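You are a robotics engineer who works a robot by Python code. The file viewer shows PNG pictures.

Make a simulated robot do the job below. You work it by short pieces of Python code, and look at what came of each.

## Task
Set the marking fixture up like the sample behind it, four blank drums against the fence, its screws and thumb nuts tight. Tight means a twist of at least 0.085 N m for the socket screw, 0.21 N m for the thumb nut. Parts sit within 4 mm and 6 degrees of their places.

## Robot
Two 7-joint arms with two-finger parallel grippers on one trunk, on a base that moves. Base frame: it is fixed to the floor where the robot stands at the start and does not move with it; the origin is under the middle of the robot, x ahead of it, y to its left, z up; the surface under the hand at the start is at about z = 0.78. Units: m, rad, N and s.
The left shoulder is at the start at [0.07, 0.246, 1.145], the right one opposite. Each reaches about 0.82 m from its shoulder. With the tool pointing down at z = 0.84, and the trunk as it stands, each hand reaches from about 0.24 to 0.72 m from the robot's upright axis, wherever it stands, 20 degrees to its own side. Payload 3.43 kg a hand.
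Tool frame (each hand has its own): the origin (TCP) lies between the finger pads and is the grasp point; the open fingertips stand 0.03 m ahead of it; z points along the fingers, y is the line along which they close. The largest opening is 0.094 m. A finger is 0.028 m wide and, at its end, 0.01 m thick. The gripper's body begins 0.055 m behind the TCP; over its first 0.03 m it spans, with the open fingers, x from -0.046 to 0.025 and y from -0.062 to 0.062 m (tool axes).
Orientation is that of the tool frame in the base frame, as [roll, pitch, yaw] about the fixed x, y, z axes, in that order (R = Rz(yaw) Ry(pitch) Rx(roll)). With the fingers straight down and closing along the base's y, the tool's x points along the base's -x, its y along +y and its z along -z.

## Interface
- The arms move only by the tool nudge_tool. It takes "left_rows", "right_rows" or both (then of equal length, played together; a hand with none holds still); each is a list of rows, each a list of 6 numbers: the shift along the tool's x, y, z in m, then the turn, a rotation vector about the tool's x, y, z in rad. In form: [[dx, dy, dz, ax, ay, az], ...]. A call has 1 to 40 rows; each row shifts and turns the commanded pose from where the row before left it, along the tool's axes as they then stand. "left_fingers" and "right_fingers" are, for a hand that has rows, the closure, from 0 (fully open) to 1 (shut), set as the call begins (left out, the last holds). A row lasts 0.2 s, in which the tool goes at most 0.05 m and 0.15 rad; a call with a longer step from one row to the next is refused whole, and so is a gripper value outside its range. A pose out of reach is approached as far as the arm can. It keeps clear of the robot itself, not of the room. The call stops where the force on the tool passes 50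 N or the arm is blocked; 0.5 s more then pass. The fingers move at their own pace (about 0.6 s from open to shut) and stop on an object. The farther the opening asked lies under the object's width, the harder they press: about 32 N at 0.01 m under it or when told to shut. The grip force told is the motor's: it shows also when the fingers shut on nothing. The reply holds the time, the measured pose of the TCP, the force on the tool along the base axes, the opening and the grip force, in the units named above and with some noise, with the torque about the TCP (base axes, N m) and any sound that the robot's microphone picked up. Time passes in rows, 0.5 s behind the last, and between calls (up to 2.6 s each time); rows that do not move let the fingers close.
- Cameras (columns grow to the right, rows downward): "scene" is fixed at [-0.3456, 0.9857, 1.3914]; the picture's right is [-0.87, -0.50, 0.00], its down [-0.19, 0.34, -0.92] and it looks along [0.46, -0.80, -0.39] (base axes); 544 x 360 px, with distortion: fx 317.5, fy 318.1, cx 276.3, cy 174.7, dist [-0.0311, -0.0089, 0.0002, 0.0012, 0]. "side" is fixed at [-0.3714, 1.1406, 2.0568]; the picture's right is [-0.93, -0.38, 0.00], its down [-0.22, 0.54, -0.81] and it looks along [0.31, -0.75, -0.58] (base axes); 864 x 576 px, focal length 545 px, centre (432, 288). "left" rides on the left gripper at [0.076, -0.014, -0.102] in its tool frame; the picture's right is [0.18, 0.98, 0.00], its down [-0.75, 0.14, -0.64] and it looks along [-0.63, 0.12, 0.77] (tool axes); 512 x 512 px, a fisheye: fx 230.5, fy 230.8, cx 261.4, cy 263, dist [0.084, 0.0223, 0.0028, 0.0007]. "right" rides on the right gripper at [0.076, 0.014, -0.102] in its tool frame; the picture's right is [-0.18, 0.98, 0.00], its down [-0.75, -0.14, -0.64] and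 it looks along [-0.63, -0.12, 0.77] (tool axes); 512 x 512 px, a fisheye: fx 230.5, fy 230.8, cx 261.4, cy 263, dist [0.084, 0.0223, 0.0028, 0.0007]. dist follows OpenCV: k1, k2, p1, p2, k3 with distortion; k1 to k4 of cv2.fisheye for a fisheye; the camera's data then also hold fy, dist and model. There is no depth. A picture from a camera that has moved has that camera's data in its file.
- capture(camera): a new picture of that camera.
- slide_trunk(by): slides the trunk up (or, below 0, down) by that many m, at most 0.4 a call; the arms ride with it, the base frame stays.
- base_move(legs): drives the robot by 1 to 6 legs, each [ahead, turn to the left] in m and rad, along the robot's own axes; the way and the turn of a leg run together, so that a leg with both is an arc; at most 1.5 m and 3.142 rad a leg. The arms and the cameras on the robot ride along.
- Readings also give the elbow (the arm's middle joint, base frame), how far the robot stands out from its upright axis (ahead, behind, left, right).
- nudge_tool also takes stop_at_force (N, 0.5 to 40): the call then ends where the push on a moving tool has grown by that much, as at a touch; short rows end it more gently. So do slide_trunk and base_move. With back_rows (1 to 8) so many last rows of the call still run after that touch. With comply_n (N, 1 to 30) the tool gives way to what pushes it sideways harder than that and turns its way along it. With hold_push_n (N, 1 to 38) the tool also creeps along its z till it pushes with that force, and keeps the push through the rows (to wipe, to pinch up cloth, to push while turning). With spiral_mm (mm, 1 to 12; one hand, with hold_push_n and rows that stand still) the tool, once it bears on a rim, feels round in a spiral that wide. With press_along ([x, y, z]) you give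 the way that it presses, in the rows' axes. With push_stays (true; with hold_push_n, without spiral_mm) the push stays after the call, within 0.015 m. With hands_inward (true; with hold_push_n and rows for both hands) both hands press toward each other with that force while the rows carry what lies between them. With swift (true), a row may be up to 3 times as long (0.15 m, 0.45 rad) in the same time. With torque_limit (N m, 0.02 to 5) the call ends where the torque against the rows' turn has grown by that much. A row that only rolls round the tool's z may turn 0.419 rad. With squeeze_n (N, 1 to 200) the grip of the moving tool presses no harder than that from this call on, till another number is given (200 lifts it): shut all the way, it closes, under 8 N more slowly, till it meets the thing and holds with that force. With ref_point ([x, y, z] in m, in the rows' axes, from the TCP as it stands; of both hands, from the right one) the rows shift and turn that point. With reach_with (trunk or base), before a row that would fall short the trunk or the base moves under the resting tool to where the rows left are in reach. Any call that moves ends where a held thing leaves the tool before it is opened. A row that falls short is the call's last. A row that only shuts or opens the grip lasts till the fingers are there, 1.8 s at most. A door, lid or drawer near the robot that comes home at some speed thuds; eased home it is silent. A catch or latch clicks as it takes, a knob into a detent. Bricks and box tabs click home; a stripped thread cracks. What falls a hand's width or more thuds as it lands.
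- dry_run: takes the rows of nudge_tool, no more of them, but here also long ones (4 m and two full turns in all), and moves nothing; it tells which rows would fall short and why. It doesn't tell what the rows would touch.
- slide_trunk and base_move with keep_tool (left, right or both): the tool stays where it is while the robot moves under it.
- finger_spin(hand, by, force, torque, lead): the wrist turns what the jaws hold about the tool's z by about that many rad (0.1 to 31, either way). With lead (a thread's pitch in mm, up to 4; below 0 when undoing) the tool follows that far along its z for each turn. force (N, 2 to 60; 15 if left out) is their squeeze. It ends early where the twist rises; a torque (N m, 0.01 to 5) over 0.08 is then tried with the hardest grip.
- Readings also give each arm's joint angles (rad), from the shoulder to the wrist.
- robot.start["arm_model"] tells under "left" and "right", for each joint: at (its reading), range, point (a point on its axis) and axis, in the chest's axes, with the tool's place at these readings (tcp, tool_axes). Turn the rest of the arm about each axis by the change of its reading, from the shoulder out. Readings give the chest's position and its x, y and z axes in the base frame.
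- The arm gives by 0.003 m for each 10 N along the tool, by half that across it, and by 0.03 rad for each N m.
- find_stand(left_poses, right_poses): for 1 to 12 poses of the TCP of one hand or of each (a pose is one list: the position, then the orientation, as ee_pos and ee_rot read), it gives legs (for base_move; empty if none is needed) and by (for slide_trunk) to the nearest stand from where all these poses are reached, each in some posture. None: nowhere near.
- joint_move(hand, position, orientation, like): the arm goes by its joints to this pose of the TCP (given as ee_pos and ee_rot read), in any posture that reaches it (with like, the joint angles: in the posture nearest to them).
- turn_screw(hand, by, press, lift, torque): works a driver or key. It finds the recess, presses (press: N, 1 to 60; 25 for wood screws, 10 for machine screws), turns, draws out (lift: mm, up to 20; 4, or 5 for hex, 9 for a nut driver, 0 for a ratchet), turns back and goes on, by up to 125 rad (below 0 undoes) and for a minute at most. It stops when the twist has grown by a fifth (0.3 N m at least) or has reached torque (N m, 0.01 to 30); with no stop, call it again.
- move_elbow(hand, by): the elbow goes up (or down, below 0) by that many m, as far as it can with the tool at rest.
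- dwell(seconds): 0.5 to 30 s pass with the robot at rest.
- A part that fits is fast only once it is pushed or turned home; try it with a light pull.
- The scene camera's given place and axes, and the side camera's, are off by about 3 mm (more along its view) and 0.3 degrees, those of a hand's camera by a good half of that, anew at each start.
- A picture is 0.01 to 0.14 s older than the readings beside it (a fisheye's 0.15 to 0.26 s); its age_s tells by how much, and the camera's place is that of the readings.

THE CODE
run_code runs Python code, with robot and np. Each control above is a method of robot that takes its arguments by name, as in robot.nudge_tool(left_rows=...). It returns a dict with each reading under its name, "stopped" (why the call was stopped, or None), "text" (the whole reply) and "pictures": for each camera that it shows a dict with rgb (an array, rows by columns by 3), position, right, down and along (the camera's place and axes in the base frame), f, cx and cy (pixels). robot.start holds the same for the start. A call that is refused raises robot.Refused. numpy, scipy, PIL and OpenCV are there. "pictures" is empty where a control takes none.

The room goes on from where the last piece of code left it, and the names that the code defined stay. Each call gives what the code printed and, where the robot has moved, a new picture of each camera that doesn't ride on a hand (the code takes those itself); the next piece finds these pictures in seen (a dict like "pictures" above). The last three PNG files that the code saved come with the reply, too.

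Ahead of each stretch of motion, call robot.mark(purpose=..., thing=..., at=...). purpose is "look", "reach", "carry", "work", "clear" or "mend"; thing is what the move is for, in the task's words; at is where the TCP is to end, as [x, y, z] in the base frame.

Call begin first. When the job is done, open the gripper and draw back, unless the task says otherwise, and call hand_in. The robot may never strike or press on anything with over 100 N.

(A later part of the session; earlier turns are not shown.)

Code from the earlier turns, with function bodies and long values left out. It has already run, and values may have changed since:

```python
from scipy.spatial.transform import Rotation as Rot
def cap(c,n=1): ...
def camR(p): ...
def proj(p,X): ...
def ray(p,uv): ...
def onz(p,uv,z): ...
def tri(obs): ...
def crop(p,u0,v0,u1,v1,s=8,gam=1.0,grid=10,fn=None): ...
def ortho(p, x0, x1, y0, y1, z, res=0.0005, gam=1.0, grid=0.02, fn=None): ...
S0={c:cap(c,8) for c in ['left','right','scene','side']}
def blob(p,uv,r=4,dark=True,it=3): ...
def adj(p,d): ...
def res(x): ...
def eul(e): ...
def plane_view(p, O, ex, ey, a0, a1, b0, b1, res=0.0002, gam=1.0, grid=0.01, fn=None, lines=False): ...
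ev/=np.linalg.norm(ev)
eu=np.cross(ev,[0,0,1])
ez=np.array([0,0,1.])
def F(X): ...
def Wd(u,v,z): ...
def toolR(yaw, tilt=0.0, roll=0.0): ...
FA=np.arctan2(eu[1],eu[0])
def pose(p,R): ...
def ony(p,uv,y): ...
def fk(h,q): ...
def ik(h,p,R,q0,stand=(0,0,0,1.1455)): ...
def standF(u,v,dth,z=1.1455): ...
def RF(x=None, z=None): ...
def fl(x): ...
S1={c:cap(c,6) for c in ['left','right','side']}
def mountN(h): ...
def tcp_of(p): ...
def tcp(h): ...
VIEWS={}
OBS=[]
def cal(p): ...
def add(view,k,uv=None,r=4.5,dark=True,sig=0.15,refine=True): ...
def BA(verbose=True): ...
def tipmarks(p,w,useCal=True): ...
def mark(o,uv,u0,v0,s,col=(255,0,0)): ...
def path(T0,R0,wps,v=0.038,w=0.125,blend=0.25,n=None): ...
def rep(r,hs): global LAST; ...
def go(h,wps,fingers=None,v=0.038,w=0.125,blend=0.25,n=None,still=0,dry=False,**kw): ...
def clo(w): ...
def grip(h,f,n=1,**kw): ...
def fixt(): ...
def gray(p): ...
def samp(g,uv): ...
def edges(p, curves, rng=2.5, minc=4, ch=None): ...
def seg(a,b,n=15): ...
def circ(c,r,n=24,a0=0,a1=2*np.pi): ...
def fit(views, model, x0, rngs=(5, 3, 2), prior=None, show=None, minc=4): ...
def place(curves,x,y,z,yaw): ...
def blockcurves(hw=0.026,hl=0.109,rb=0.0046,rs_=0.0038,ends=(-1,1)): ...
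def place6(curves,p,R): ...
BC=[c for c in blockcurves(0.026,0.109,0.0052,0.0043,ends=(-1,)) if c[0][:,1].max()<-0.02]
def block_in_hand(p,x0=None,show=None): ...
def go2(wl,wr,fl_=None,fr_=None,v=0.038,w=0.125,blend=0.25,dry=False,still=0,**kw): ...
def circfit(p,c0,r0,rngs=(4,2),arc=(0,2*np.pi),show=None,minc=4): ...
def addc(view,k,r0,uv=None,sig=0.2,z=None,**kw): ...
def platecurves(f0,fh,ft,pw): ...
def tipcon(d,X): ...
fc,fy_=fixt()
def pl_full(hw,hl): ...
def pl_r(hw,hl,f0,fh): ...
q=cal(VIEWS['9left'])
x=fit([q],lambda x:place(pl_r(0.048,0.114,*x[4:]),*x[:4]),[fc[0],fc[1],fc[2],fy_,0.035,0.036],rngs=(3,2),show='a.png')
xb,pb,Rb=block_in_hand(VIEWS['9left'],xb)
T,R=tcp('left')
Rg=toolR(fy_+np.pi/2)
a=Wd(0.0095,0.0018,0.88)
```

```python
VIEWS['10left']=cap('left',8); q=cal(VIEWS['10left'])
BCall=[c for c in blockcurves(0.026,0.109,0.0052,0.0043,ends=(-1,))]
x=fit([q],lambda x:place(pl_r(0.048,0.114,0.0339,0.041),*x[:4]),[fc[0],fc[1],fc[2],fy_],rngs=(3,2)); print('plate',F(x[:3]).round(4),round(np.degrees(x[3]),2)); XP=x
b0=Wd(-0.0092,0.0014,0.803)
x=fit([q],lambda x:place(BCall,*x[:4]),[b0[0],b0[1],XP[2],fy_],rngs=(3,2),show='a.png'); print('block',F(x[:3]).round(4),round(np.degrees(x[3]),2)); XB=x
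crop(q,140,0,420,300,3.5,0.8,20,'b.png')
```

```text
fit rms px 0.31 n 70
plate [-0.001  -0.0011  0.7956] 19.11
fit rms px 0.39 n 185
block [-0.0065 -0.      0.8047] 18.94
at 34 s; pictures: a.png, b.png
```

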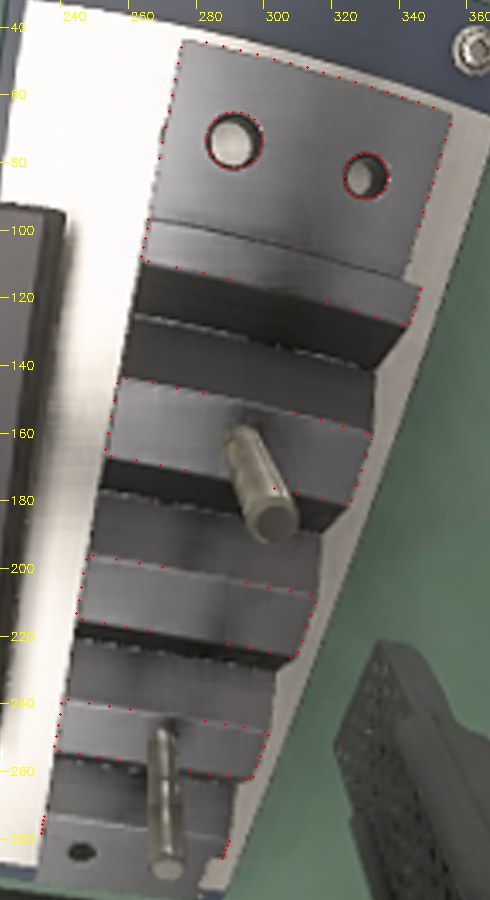

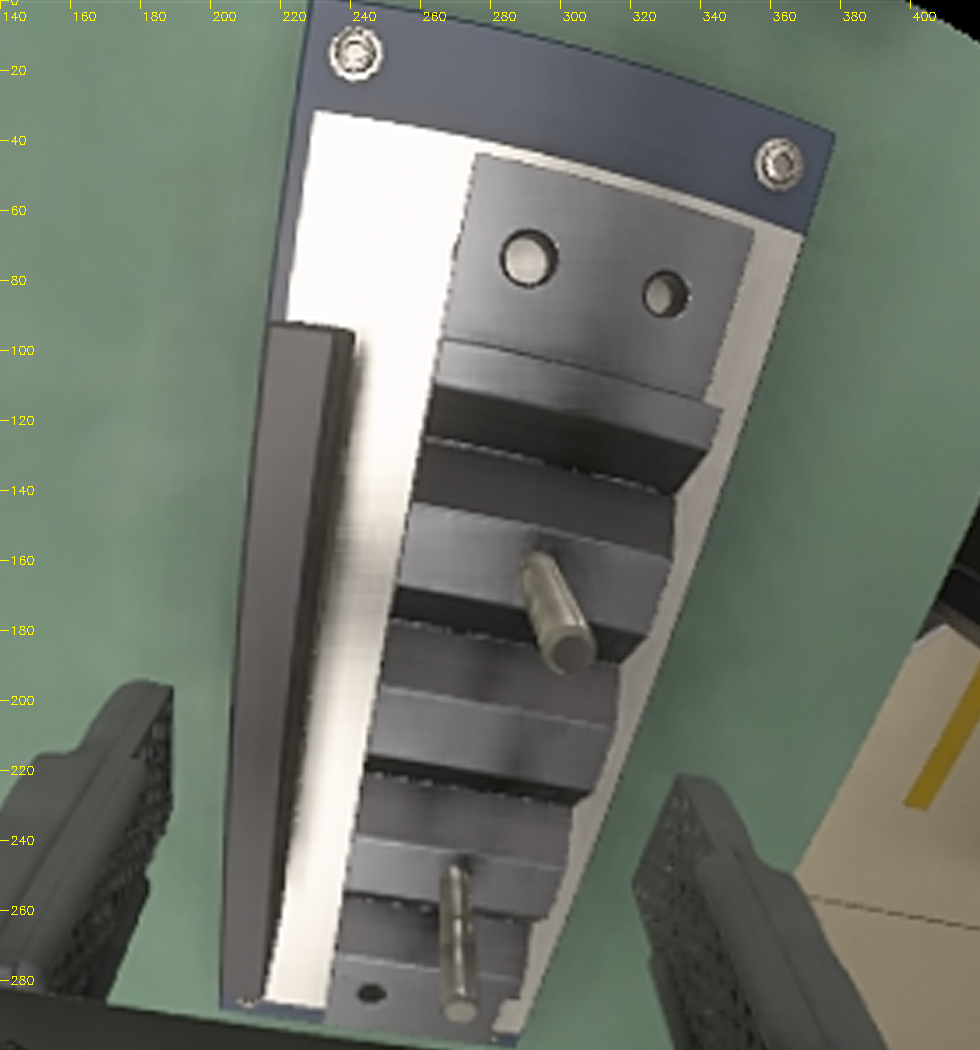

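```python
def pl_r2():
    hw,hl=0.048,0.114
    return [seg((-hw,-hl,0),(-hw,0.09,0),40),seg((-hw,-hl,0),(hw,-hl,0),25),seg((hw,-hl,0),(hw,-0.082,0),10),seg((0.02,hl,0),(0.045,hl,0),6)]
def rel(q,b0,p0,show=None,BCv=None,PL=None):
    BCv=BCv or BCall; PL=PL or pl_r2()
    def m(x): return place(PL,*x[:4])+place(BCv,x[4],x[5],x[2],x[6])
    x=fit([q],m,[p0[0],p0[1],0.804,fy_,b0[0],b0[1],fy_],rngs=(2.5,2,1.5),show=show)
    d=F([x[4],x[5],0])-F([x[0],x[1],0]); dy=x[6]-x[3]
    print('plate',F(x[:3]).round(4),round(np.degrees(x[3]),2),'block-plate mm',(d[:2]*1000).round(2),'deg',round(np.degrees(dy),2),'u right end',round((d[0]+0.093*dy)*1000,2),'u left end',round((d[0]-0.093*dy)*1000,2)); return x
x=rel(q,XB[:2],Wd(0.002,0.0005,0),'a.png')
```

```text
fit rms px 0.36 n 266
plate [2.700e-03 8.000e-04 8.046e-01] 18.84 block-plate mm [-9.21 -0.88] deg 0.15 u right end -8.97 u left end -9.45
at 34 s; pictures: a.png
```

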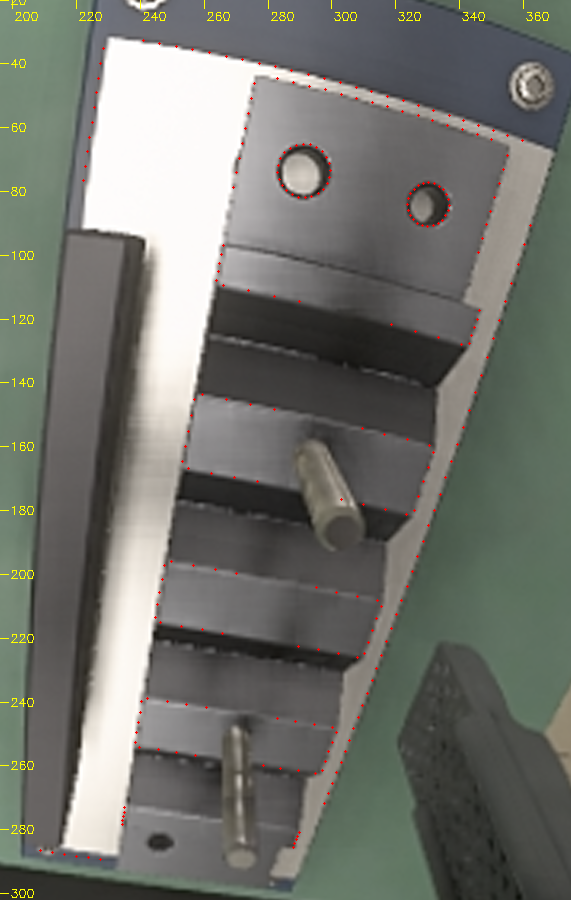

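```python
Rg=toolR(fy_+np.pi/2)
robot.mark(purpose='work',thing='V-block',at=fl(Wd(0.0222,0.0024,0.844)))
T,R=tcp('left')
rows=path(T,R,[(Wd(0.0098,0.0015,0.844),Rg)],v=0.02)+path(Wd(0.0098,0.0015,0.844),Rg,[(Wd(0.013,0.0015,0.844),Rg),(Wd(0.0215,0.0023,0.844),Rg)],n=5,blend=0)+[[0.]*6]*2
rep(robot.nudge_tool(left_rows=rows),['left'])
VIEWS['11left']=cap('left',8); q=cal(VIEWS['11left']); crop(q,160,0,420,260,4,0.8,20,'b.png')
x=rel(q,Wd(-0.0015,0.0012,0),Wd(-0.0005,0.0014,0),'a.png',BCv=BC,PL=pl_r2()[1:3]+[seg((-0.048,-0.114,0),(-0.048,-0.02,0),25)])
```

```text
t=35.9 stopped=None
 left F=[0.0182 0.002  0.8459] z=[-0.007  0.004 -1.   ] x=[-0.001 -1.    -0.004] f=[-4.4 -0.7  0.2] tq=[-0.06, 0.1, 0.05] w=0.0938 grip=1.0 q=[2.332, -0.229, 0.497, 1.901, -0.325, -0.557, 2.538]
  >> left joints allow a turn about the tool's z of: [6.283, -0.349]
fit rms px 0.41 n 143
plate [-4.000e-04  1.700e-03  8.042e-01] 19.03 block-plate mm [ 0.05 -0.46] deg -0.4 u right end -0.6 u left end 0.71
at 36 s; pictures: scene, side, b.png, a.png
```

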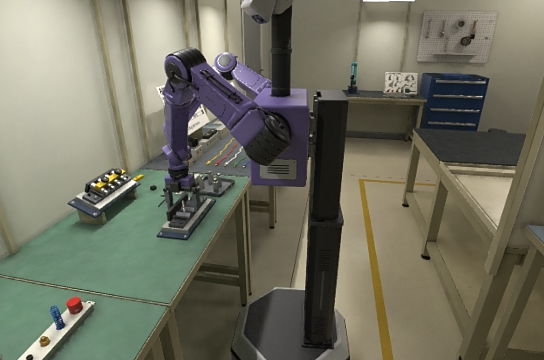

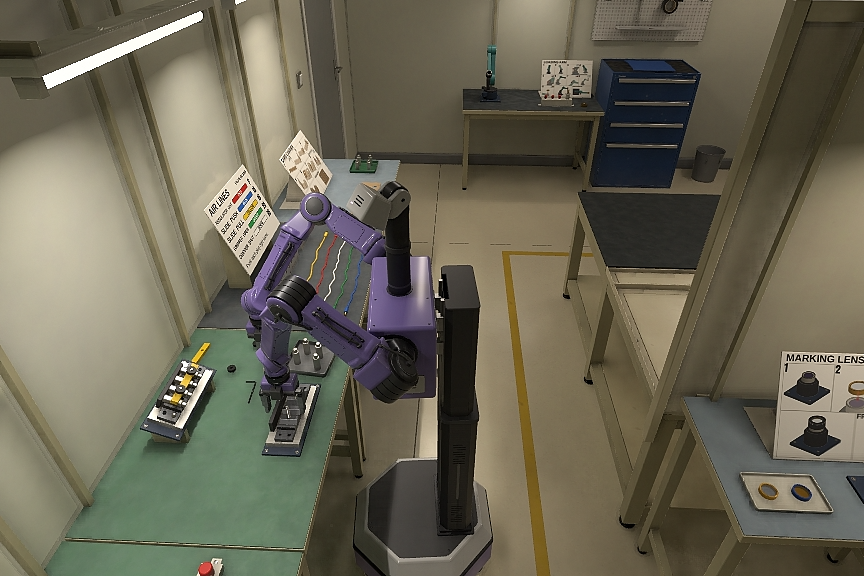

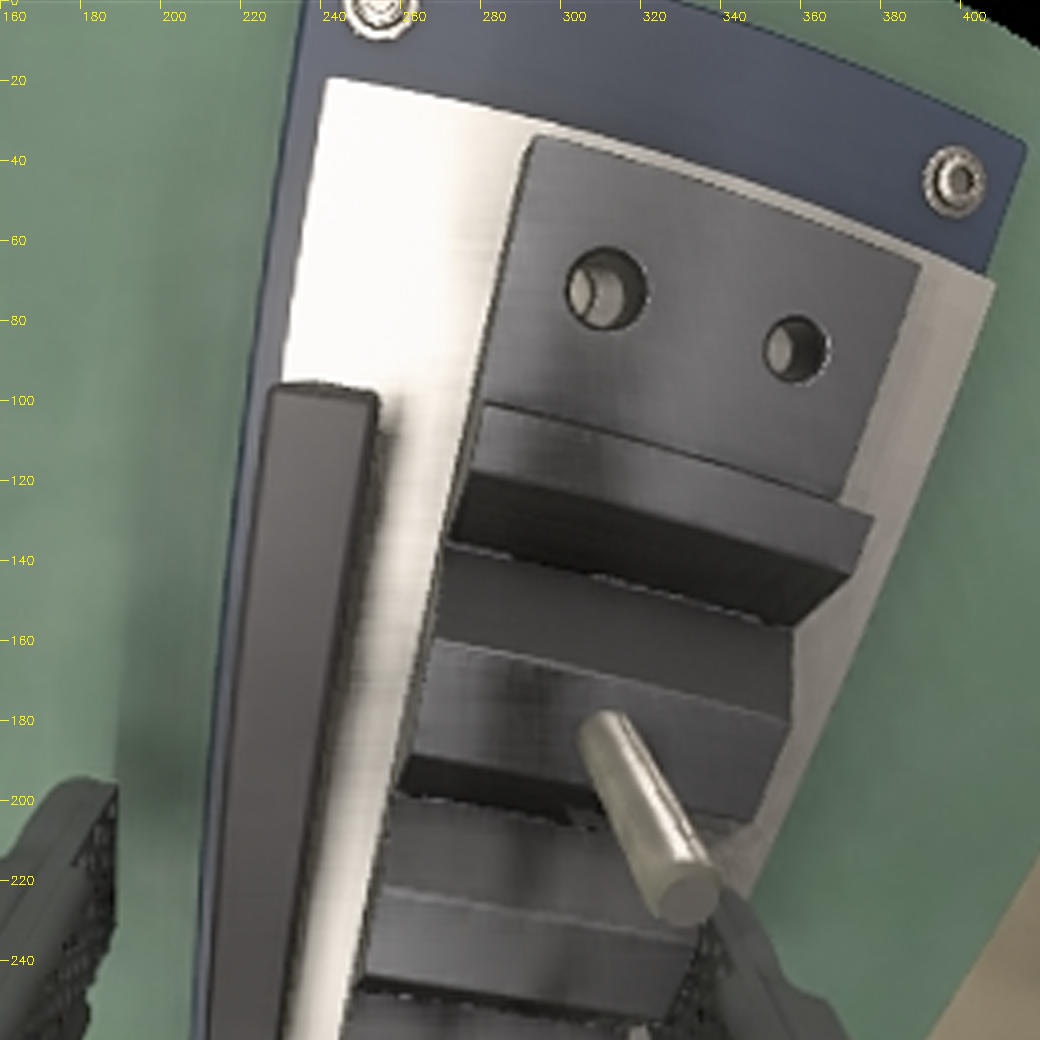

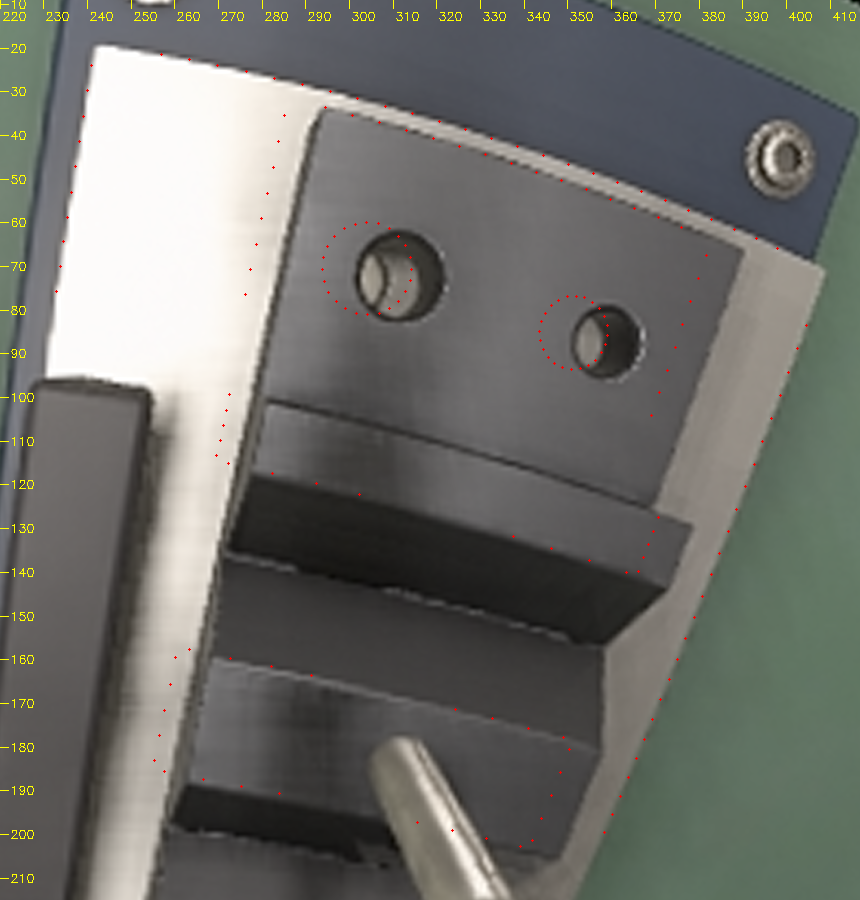

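```python
PLr=pl_r2()[1:3]+[seg((-0.048,-0.114,0),(-0.048,-0.02,0),25)]
x=rel(q,Wd(-0.005,0.0012,0),Wd(-0.0005,0.0014,0),'a.png',BCv=BC,PL=PLr)
```

```text
fit rms px 0.32 n 181
plate [3.000e-04 2.100e-03 8.055e-01] 19.01 block-plate mm [-5.23 -0.78] deg -0.01 u right end -5.24 u left end -5.22
at 36 s; pictures: a.png
```

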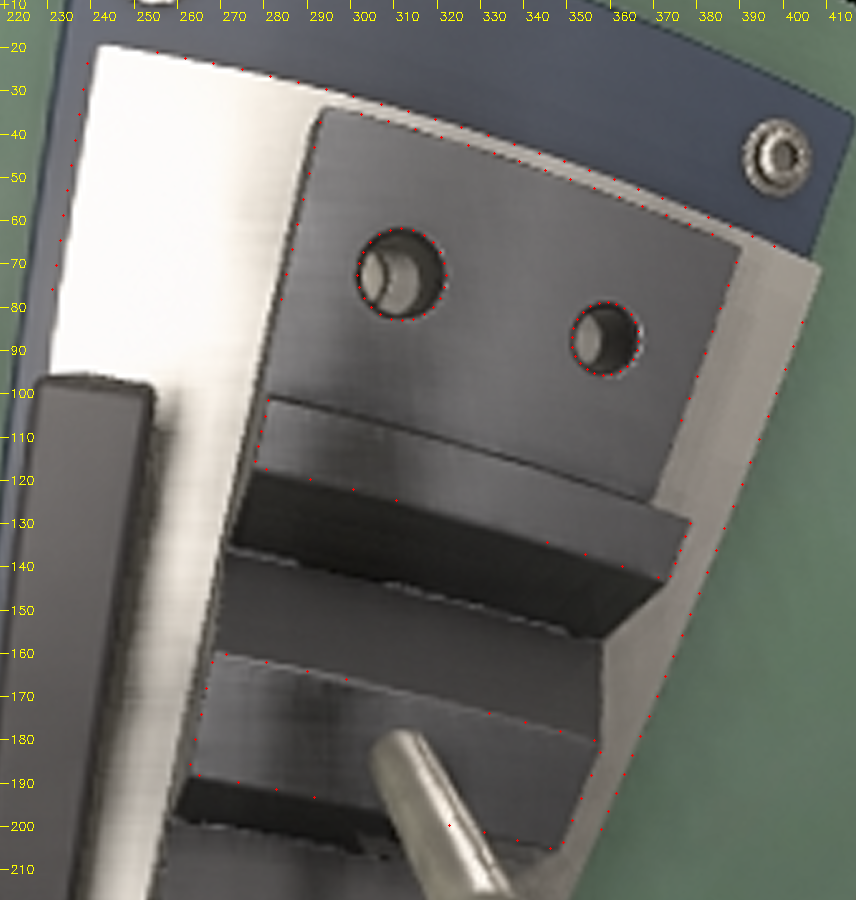

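```python
def shift(h,d,n=2,still=2,rot=None,fingers=None,**kw):
    T,R=tcp(h); dd=R.T@(d[0]*eu+d[1]*ev+d[2]*ez)/n; a=np.zeros(3) if rot is None else R.T@(rot[0]*eu+rot[1]*ev+rot[2]*ez)/n
    k={h+'_rows':[[float(x) for x in np.r_[dd,a]]]*n+[[0.]*6]*still}
    if fingers is not None: k[h+'_fingers']=float(fingers)
    return rep(robot.nudge_tool(**k,**kw),[h])
shift('left',(0.002,0.0005,0),n=2)
VIEWS['12left']=cap('left',8); q=cal(VIEWS['12left'])
T,R=tcp('left'); x=rel(q,Wd(F(T)[0]-0.0231,0.0015,0),Wd(0,0.0019,0),'a.png',BCv=BC,PL=PLr)
```

```text
t=36.8 stopped=None
 left F=[0.0214 0.0023 0.8462] z=[-0.008  0.002 -1.   ] x=[-0.001 -1.    -0.002] f=[-4.6 -1.1  0.5] tq=[-0.04, 0.12, 0.01] w=0.0938 grip=0.1 q=[2.328, -0.225, 0.496, 1.894, -0.323, -0.562, 2.536]
  >> left joints allow a turn about the tool's z of: [6.283, -0.349]
fit rms px 0.3 n 183
plate [0.001  0.0018 0.8059] 19.1 block-plate mm [-2.59 -0.53] deg -0.05 u right end -2.67 u left end -2.52
at 37 s; pictures: scene, side, a.png
```

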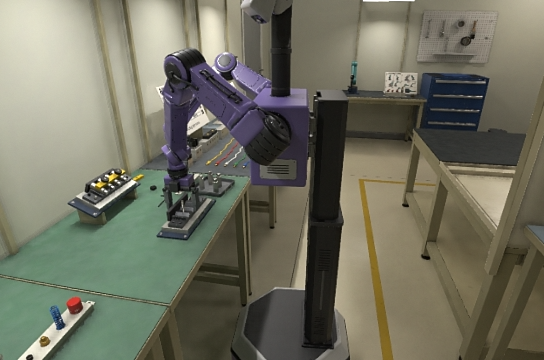

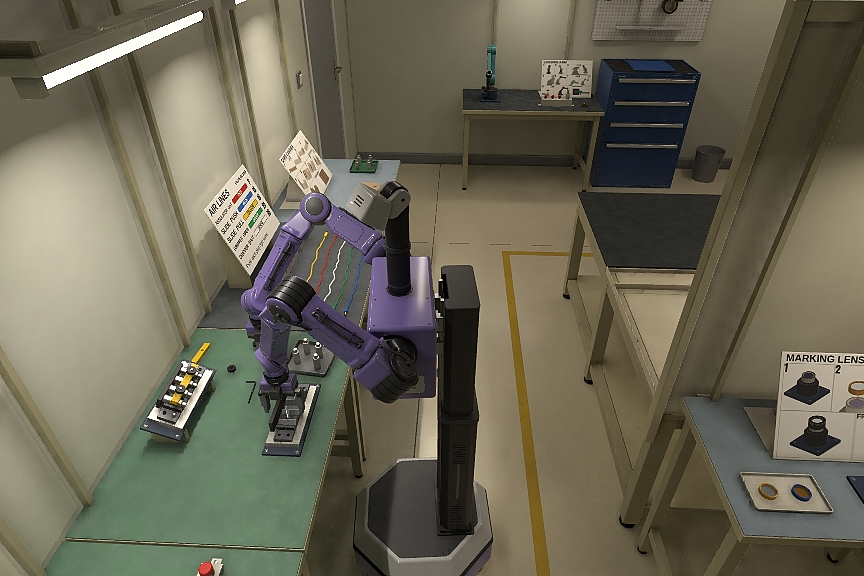

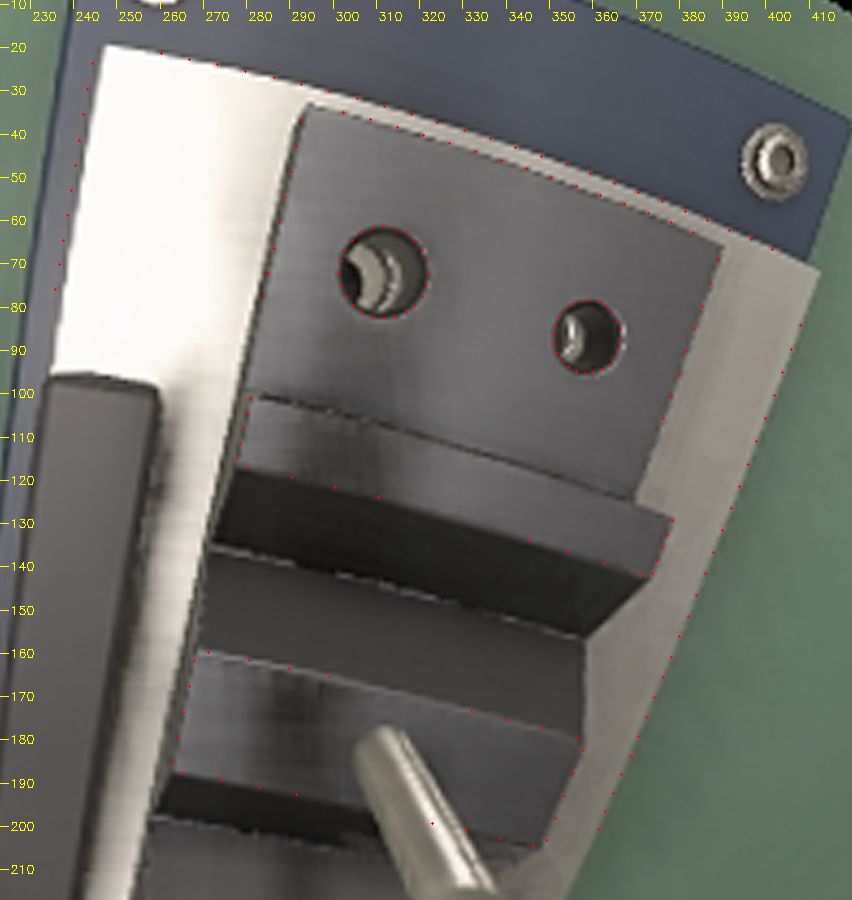

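```python
shift('left',(0.0012,0.0003,0),n=1,still=2)
VIEWS['13left']=cap('left',8); q=cal(VIEWS['13left'])
T,R=tcp('left'); x=rel(q,Wd(F(T)[0]-0.0231,0.0015,0),Wd(0.0005,0.0019,0),'a.png',BCv=BC,PL=PLr)
```

```text
t=37.5 stopped=None
 left F=[0.023  0.0019 0.8464] z=[-0.009  0.004 -1.   ] x=[-0.001 -1.    -0.004] f=[-4.9 -1.1  0.6] tq=[-0.05, 0.09, 0.02] w=0.0938 grip=0.2 q=[2.327, -0.223, 0.496, 1.89, -0.323, -0.564, 2.534]
  >> left joints allow a turn about the tool's z of: [6.283, -0.349]
fit rms px 0.3 n 182
plate [0.0018 0.0013 0.8057] 19.05 block-plate mm [-1.86 -0.49] deg 0.04 u right end -1.8 u left end -1.92
at 38 s; pictures: scene, side, a.png
```

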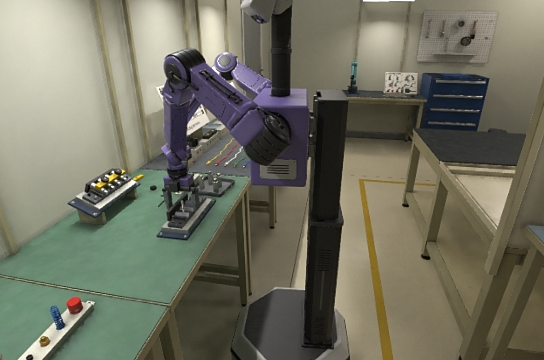

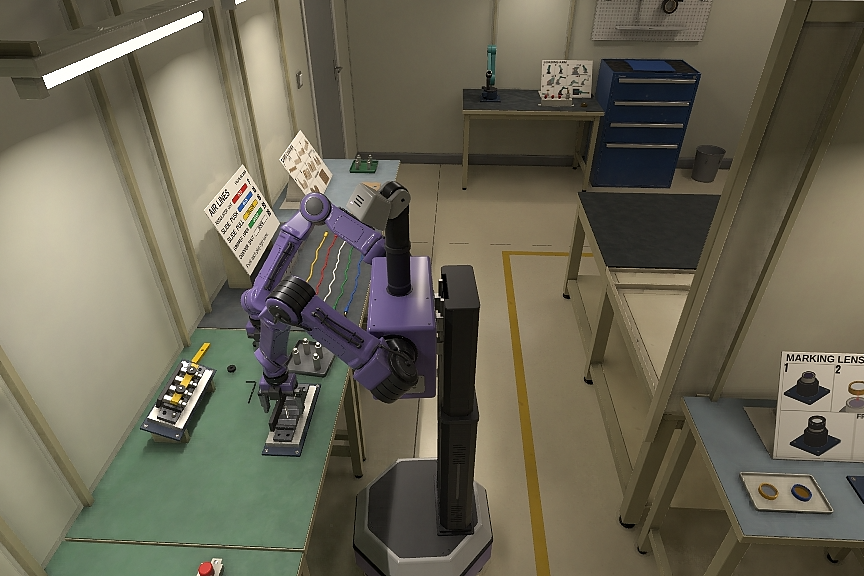

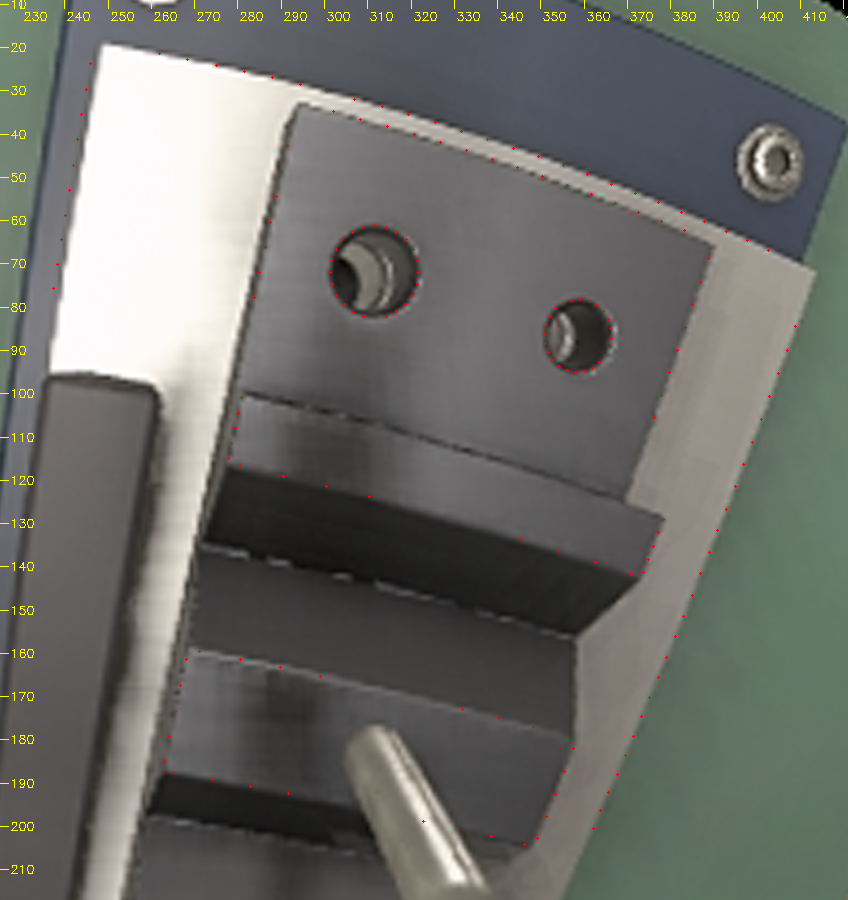

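```python
T,R=tcp('left')
robot.mark(purpose='clear',thing='V-block',at=fl(Wd(0.012,0.002,0.885)))
go('left',[(T-0.0075*eu,R),(T-0.011*eu+[0,0,0.04],R)],v=0.018,w=0.1,still=4)
VIEWS['14left']=cap('left',8); q=cal(VIEWS['14left'])
x=rel(q,Wd(-0.0003,0.001,0),Wd(-0.0003,0.0015,0),'a.png')
c=proj(q,Wd(0,-0.093,0.813)); crop(q,int(c[0])-50,int(c[1])-30,int(c[0])+50,int(c[1])+30,11,0.7,10,'b.png')
```

```text
t=39.4 stopped=None
 left F=[0.0121 0.0038 0.8847] z=[-0.004  0.004 -1.   ] x=[-0.002 -1.    -0.004] f=[ 0.6 -0.1  0.2] tq=[0.04, -0.02, -0.03] w=0.0937 grip=0.0 q=[2.45, -0.176, 0.543, 1.969, -0.274, -0.621, 2.539]
  >> left joints allow a turn about the tool's z of: [6.283, -0.524]
fit rms px 0.25 n 265
plate [-5.000e-04  2.300e-03  8.053e-01] 18.9 block-plate mm [-0.87 -0.33] deg -0.11 u right end -1.05 u left end -0.69
at 39 s; pictures: scene, side, a.png, b.png
```

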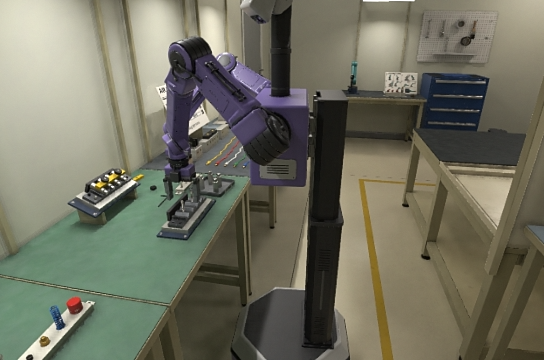

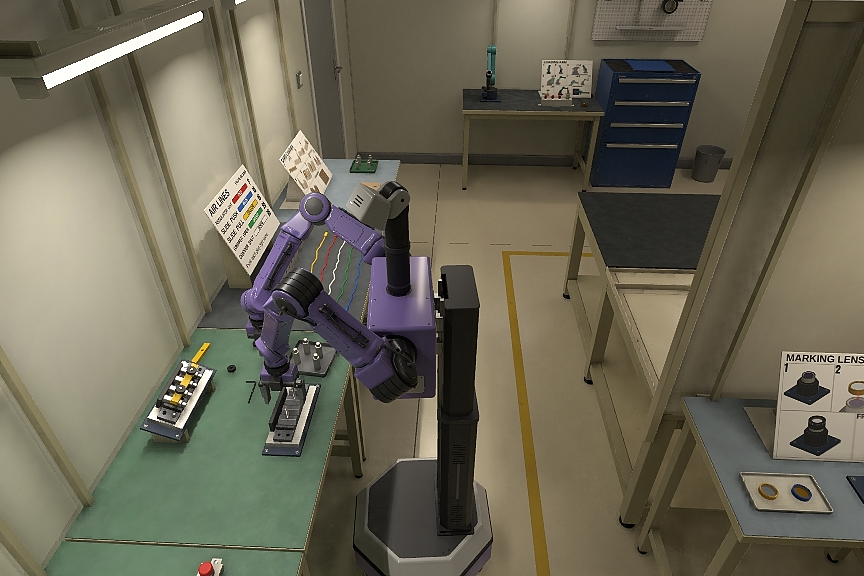

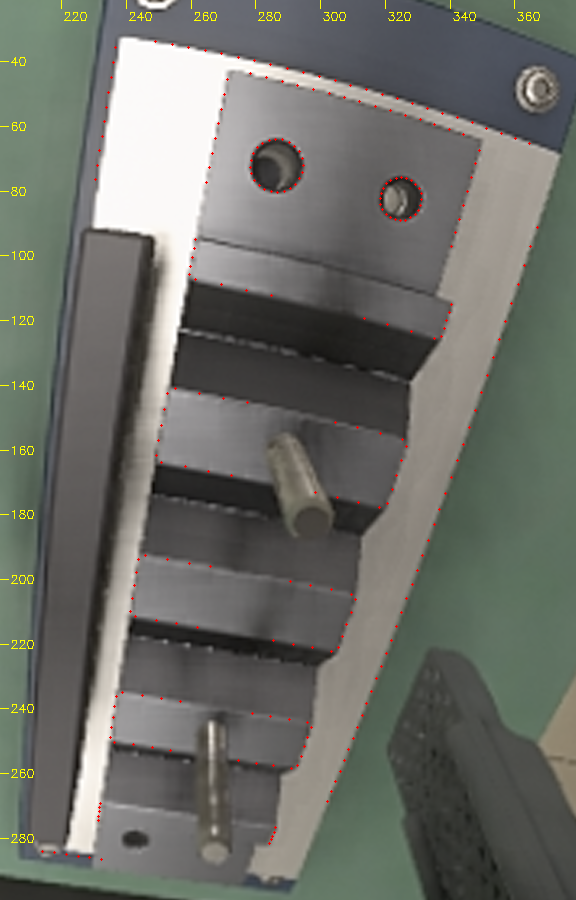

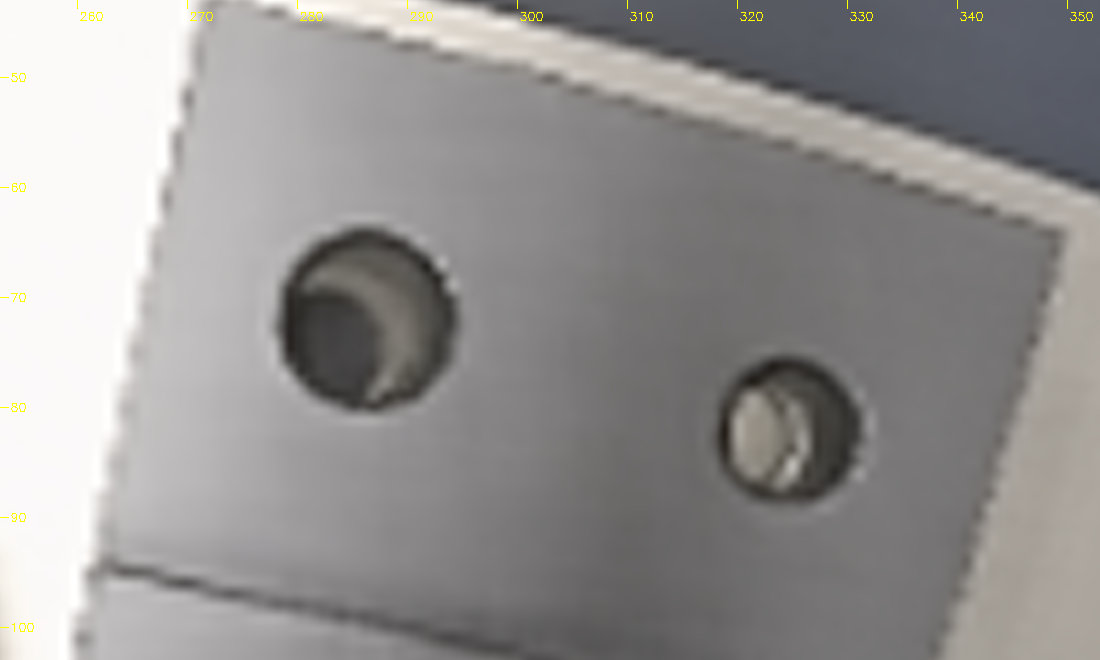

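```python
XB=x
VIEWS['14right']=cap('right',12); q=cal(VIEWS['14right']); print(F(tcp_of(q)[0]),F(tcp('right')[0]))
crop(q,235,135,285,235,10,0.8,10,'a.png')
a=crop(S1['left'],20,215,130,295,10,0.8,10,'b.png')
crop(S0['scene'],65,160,140,220,14,0.8,10,'c.png')
```

```text
[ 0.12765583 -0.21193361  0.86820189] [ 0.12886724 -0.21329718  0.86961558]
at 39 s; pictures: a.png, b.png, c.png
```

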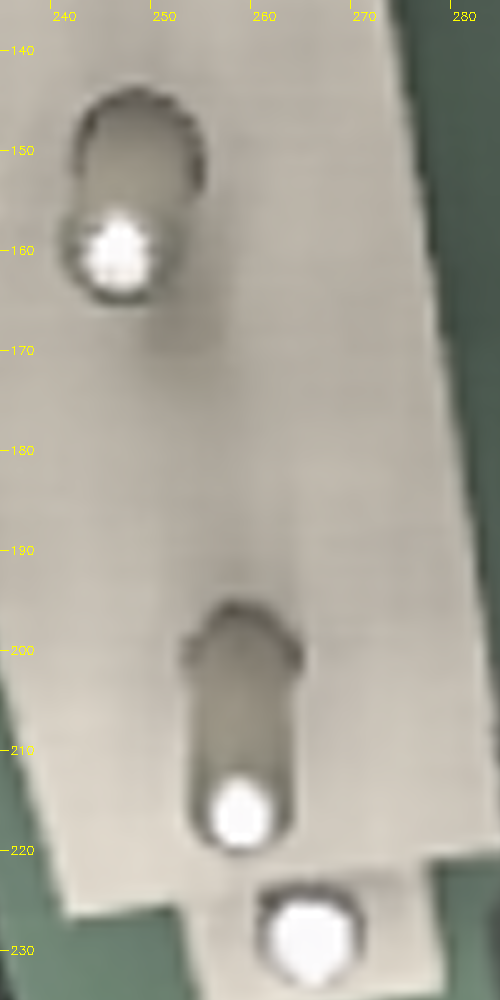

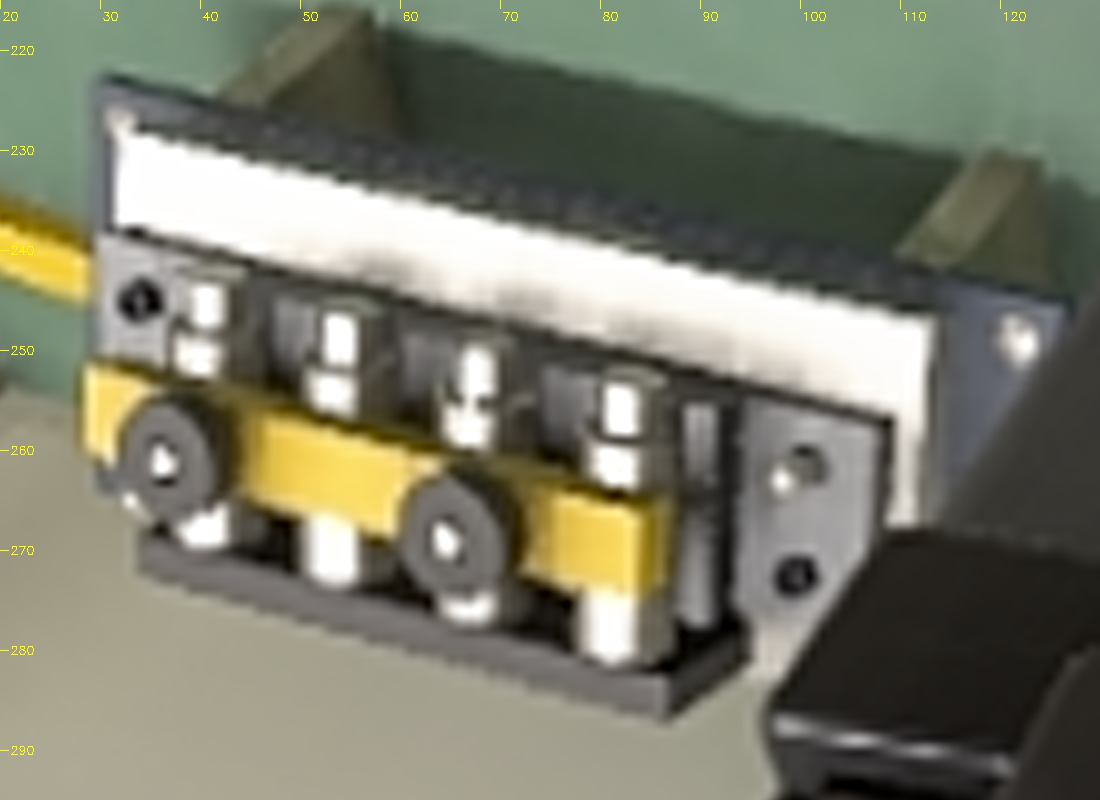

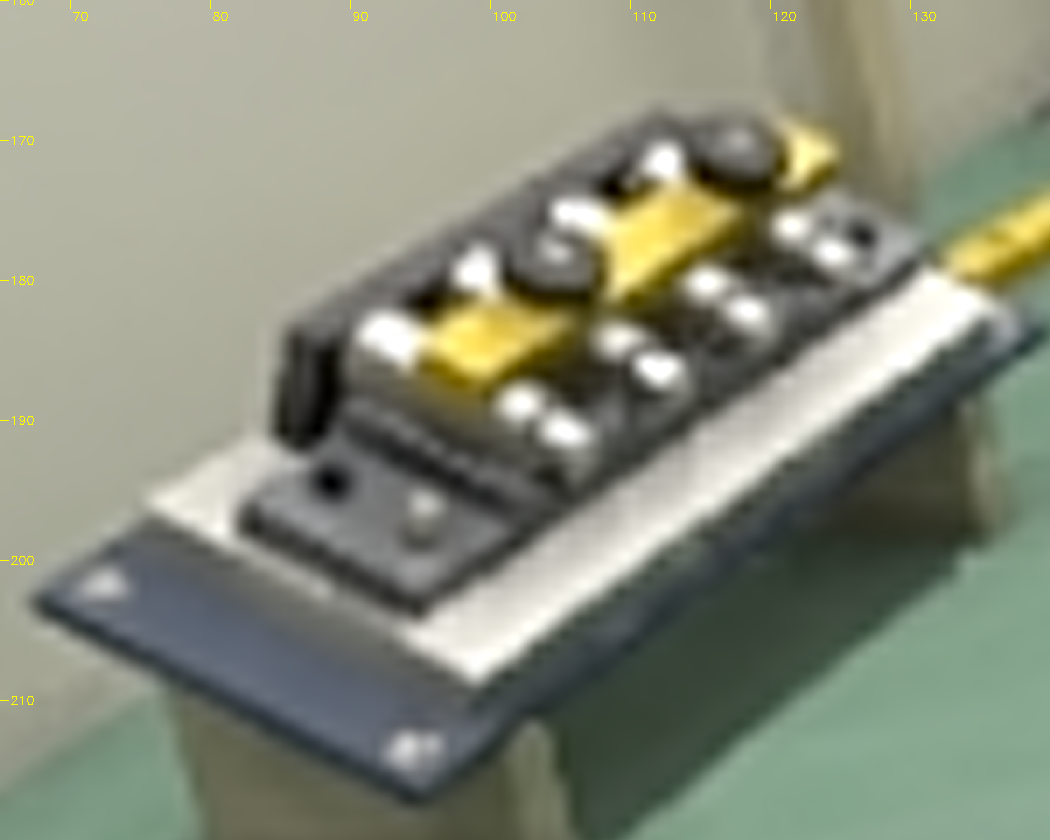

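```python
V=lambda n: cal(VIEWS[n])
SM={'pinL':{'1right':(333.2,247.3),'1left':(98.2,263),'0right':(482.5,226.3)},'scrL':{'1right':(332.3,259),'1left':(99.7,272.7)},'scrR':{'1right':(238.5,252.5),'1left':(33.8,245.2),'0right':(408.3,257.6)},
'studL':{'1right':(309.2,261.5),'1left':(64.6,269),'0right':(475.5,246)},'studR':{'1right':(266,264.2),'1left':(36.2,261),'0right':(443.6,260)},'corner':{'1right':(336.7,239.3),'1left':(108.3,256.8),'0right':(484.3,217.7)},
'barcornerL':{'1right':(328.3,252.7),'1left':(84,265.2),'0right':(483.3,233)},'barcornerR':{'1right':(245.5,257.7),'1left':(28.7,251.7),'0right':(422.3,259.3)}}
SP={k:F(tri([(V(n),uv) for n,uv in d.items()])[0]) for k,d in SM.items()}
ph=np.radians(25); o0=SP['corner']
for k,p_ in SP.items():
    d=p_-o0; print(k,p_.round(4),'local u,h',round((d[0]*np.cos(ph)+d[2]*np.sin(ph))*1000-26,1),round((-d[0]*np.sin(ph)+d[2]*np.cos(ph))*1000+10,1))
add('14right','P1t',(259.0,216.6),refine=False,sig=0.25); add('14right','P2t',(246.8,160.3),refine=False,sig=0.25)
addc('14right','S1',0.005,rngs=(2,1.5)); addc('14right','N1',0.014,rngs=(2,1.5))
OBS[:]=[o for o in OBS if not(o[0]=='8right')]+[(o[0],o[1],o[2],max(o[3],0.8)) for o in OBS if o[0]=='8right']
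for k in('D4','D3','D1'): addc('14right',k,0.0063,rngs=(3,1.5),sig=0.4)
addc('14right','S2',0.005,rngs=(2,1.5),sig=0.4); addc('14right','N2',0.014,rngs=(3,1.5),sig=0.4)
BA(['P1t','P2t','S1','S2','N1','N2','D1','D3','D4'])
q=V('14right')
for k,uv in(('P1',(259.2,200.6)),('P2',(248.9,150.3))): print(k,'hole',F(onz(q,uv,0.795)).round(4))
```

```text
pinL [0.2985 0.0945 0.8846] local u,h -13.1 23.8
scrL [0.3252 0.0949 0.8873] local u,h 12.2 14.9
scrR [ 0.3018 -0.0913  0.8775] local u,h -13.1 16.0
studL [0.2916 0.0396 0.9307] local u,h 0.1 68.4
studR [ 0.2915 -0.0363  0.9303] local u,h -0.2 68.1
corner [0.2927 0.1094 0.8667] local u,h -26.0 10.0
barcornerL [0.2895 0.0764 0.9102] local u,h -10.4 50.8
barcornerR [ 0.2897 -0.0735  0.9101] local u,h -10.3 50.6
14right P1t [259.  216.6] shift [0. 0.] d 0
14right P2t [246.8 160.3] shift [0. 0.] d 0
fit rms px 0.13 n 32
  r 0.00499 F [ 0.1303 -0.2927  0.8024] 14right S1 [234.82  92.47] shift [0. 0.] d 0
fit rms px 0.23 n 32
  r 0.01352 F [ 0.2126 -0.3175  0.7941] 14right N1 [117.69  91.96] shift [0. 0.] d 0
fit rms px 0.23 n 32
  r 0.00613 F [ 0.0257 -0.2835  0.8476] 14right D4 [433.44  91.11] shift [0. 0.] d 0
fit rms px 0.34 n 32
  r 0.00608 F [ 0.047  -0.2334  0.8465] 14right D3 [389.6  182.58] shift [0. 0.] d 0
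fit rms px 0.27 n 32
  r 0.00656 F [-0.0257 -0.2098  0.8473] 14right D1 [475.43 207.89] shift [0. 0.] d 0
fit rms px 0.36 n 32
  r 0.00471 F [ 0.1305 -0.3358  0.8021] 14right S2 [219.2   23.05] shift [0. 0.] d 0
fit rms px 0.17 n 32
  r 0.01361 F [ 0.2564 -0.1899  0.7943] 14right N2 [138.44 243.53] shift [0. 0.] d 0
left cal mm/mrad [ 1.83  0.51 -1.37 -4.25 -2.61 -0.06] sd [0.31 0.45 0.49 0.91 0.74 0.55]
right cal mm/mrad [ 2.05 -0.79  1.21  3.67  0.49  2.14] sd [0.44 0.52 0.56 1.21 1.07 0.6 ]
D1 [-0.0271 -0.2102  0.8468] [('0right', [0.3, -0.1]), ('0left', [0.7, 0.6]), ('0side', [-0.2, 0.1]), ('1right', [-0.3, -0.3]), ('8right', [-1.9, 0.7]), ('14right', [0.2, -0.2])]
D3 [ 0.0461 -0.2339  0.8462] [('0right', [0.3, -0.4]), ('0left', [0.0, -0.1]), ('0side', [-0.2, -0.1]), ('1right', [-0.1, -0.3]), ('6right', [-0.1, 0.2]), ('8right', [-1.9, 1.1]), ('14right', [0.2, -0.2])]
D4 [ 0.0245 -0.2842  0.8471] [('0right', [0.1, -0.5]), ('0left', [0.3, 0.1]), ('0side', [-0.3, -0.2]), ('1right', [-0.1, -0.1]), ('6right', [0.1, 0.3]), ('8right', [-2.0, 1.3]), ('14right', [0.5, -0.5])]
N1 [ 0.2114 -0.3177  0.7956] [('0right', [0.5, 0.2]), ('0left', [-0.4, 0.9]), ('1right', [-0.0, 0.2]), ('6right', [0.2, 0.4]), ('14right', [0.0, -0.1]), ('8right', [0.8, 1.6])]
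N2 [ 0.2561 -0.1899  0.7942] [('6right', [-0.2, 0.1]), ('1right', [0.1, 0.2]), ('8right', [0.4, 0.2]), ('14right', [0.1, -0.1])]
P1t [ 0.1293 -0.2096  0.8218] [('0right', [0.5, 0.2]), ('0left', [-0.3, 0.8]), ('1right', [-0.1, -0.1]), ('6right', [0.2, 0.5]), ('14right', [0.1, -0.2]), ('8right', [-0.8, 1.2])]
P2t [ 0.1295 -0.2512  0.821 ] [('0right', [0.2, -0.2]), ('0left', [-0.4, 1.0]), ('1right', [-0.0, 0.0]), ('6right', [0.2, 0.5]), ('14right', [0.1, -0.2]), ('8right', [-0.8, 1.4])]
S1 [ 0.1297 -0.2931  0.8034] [('0right', [0.5, -0.5]), ('0left', [0.1, 0.4]), ('0side', [0.1, -0.3]), ('1right', [-0.0, 0.1]), ('6right', [0.1, 0.3]), ('14right', [0.1, -0.1]), ('8right', [-0.4, 1.8])]
S2 [ 0.1298 -0.3361  0.8029] [('0right', [-0.2, -0.3]), ('0left', [0.2, 0.4]), ('0side', [0.2, -0.1]), ('1right', [-0.1, 0.1]), ('6right', [0.0, 0.1]), ('8right', [-0.5, 1.6]), ('14right', [0.2, -0.2])]
P1 hole [ 0.1295 -0.2099  0.795 ]
P2 hole [ 0.1294 -0.2518  0.795 ]
at 39 s; pictures: none, as the robot has not moved
```

```python
p=VIEWS['14right']; q=cal(p); T,R=tcp_of(p)
plane_view(q,T+R[:,0]*0.0136,R[:,1],R[:,2],-0.04,0.04,-0.02,0.04,0.0001,0.6,lines=True,grid=0.005,fn='a.png')
RD=toolR(fy_+np.pi/2)
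tg=Wd(0.1294,-0.2098,0.839)
robot.mark(purpose='reach',thing='dowel pin',at=fl(tg))
Tl,Rl_=tcp('left')
go2([(Tl+[0,0,0.04],Rl_),(Wd(0.09,0.30,0.96),toolR(FA+1.45))],[(tg+[0,0,0.02],RD),(tg,RD)],fr_=clo(0.022),still=4)
VIEWS['15right']=cap('right',12); crop(VIEWS['15right'],200,130,320,260,8,0.8,10,'b.png')
```

```text
t=43.4 stopped=None
 left F=[0.0895 0.3016 0.9616] z=[-0.003 -0.004 -1.   ] x=[-0.116 -0.993  0.004] f=[0.2 0.  0. ] tq=[0.0, 0.01, -0.02] w=0.0937 grip=0.2 q=[2.553, 0.538, 0.155, 1.778, -0.412, -1.059, 1.943]
 right F=[ 0.1299 -0.21    0.8389] z=[ 0.001 -0.002 -1.   ] x=[ 0.005 -1.     0.002] f=[-0.1 -0.3  0.4] tq=[0.0, 0.01, -0.01] w=0.0217 grip=0.0 q=[2.117, 0.4, 0.487, 1.763, -0.81, -0.86, -0.417]
  >> left joints allow a turn about the tool's z of: [5.585, -1.92]
  >> right joints allow a turn about the tool's z of: [4.014, -2.793]
 aims [0.09 0.3  0.96] [ 0.1294 -0.2098  0.839 ]
at 43 s; pictures: scene, side, a.png, b.png
```

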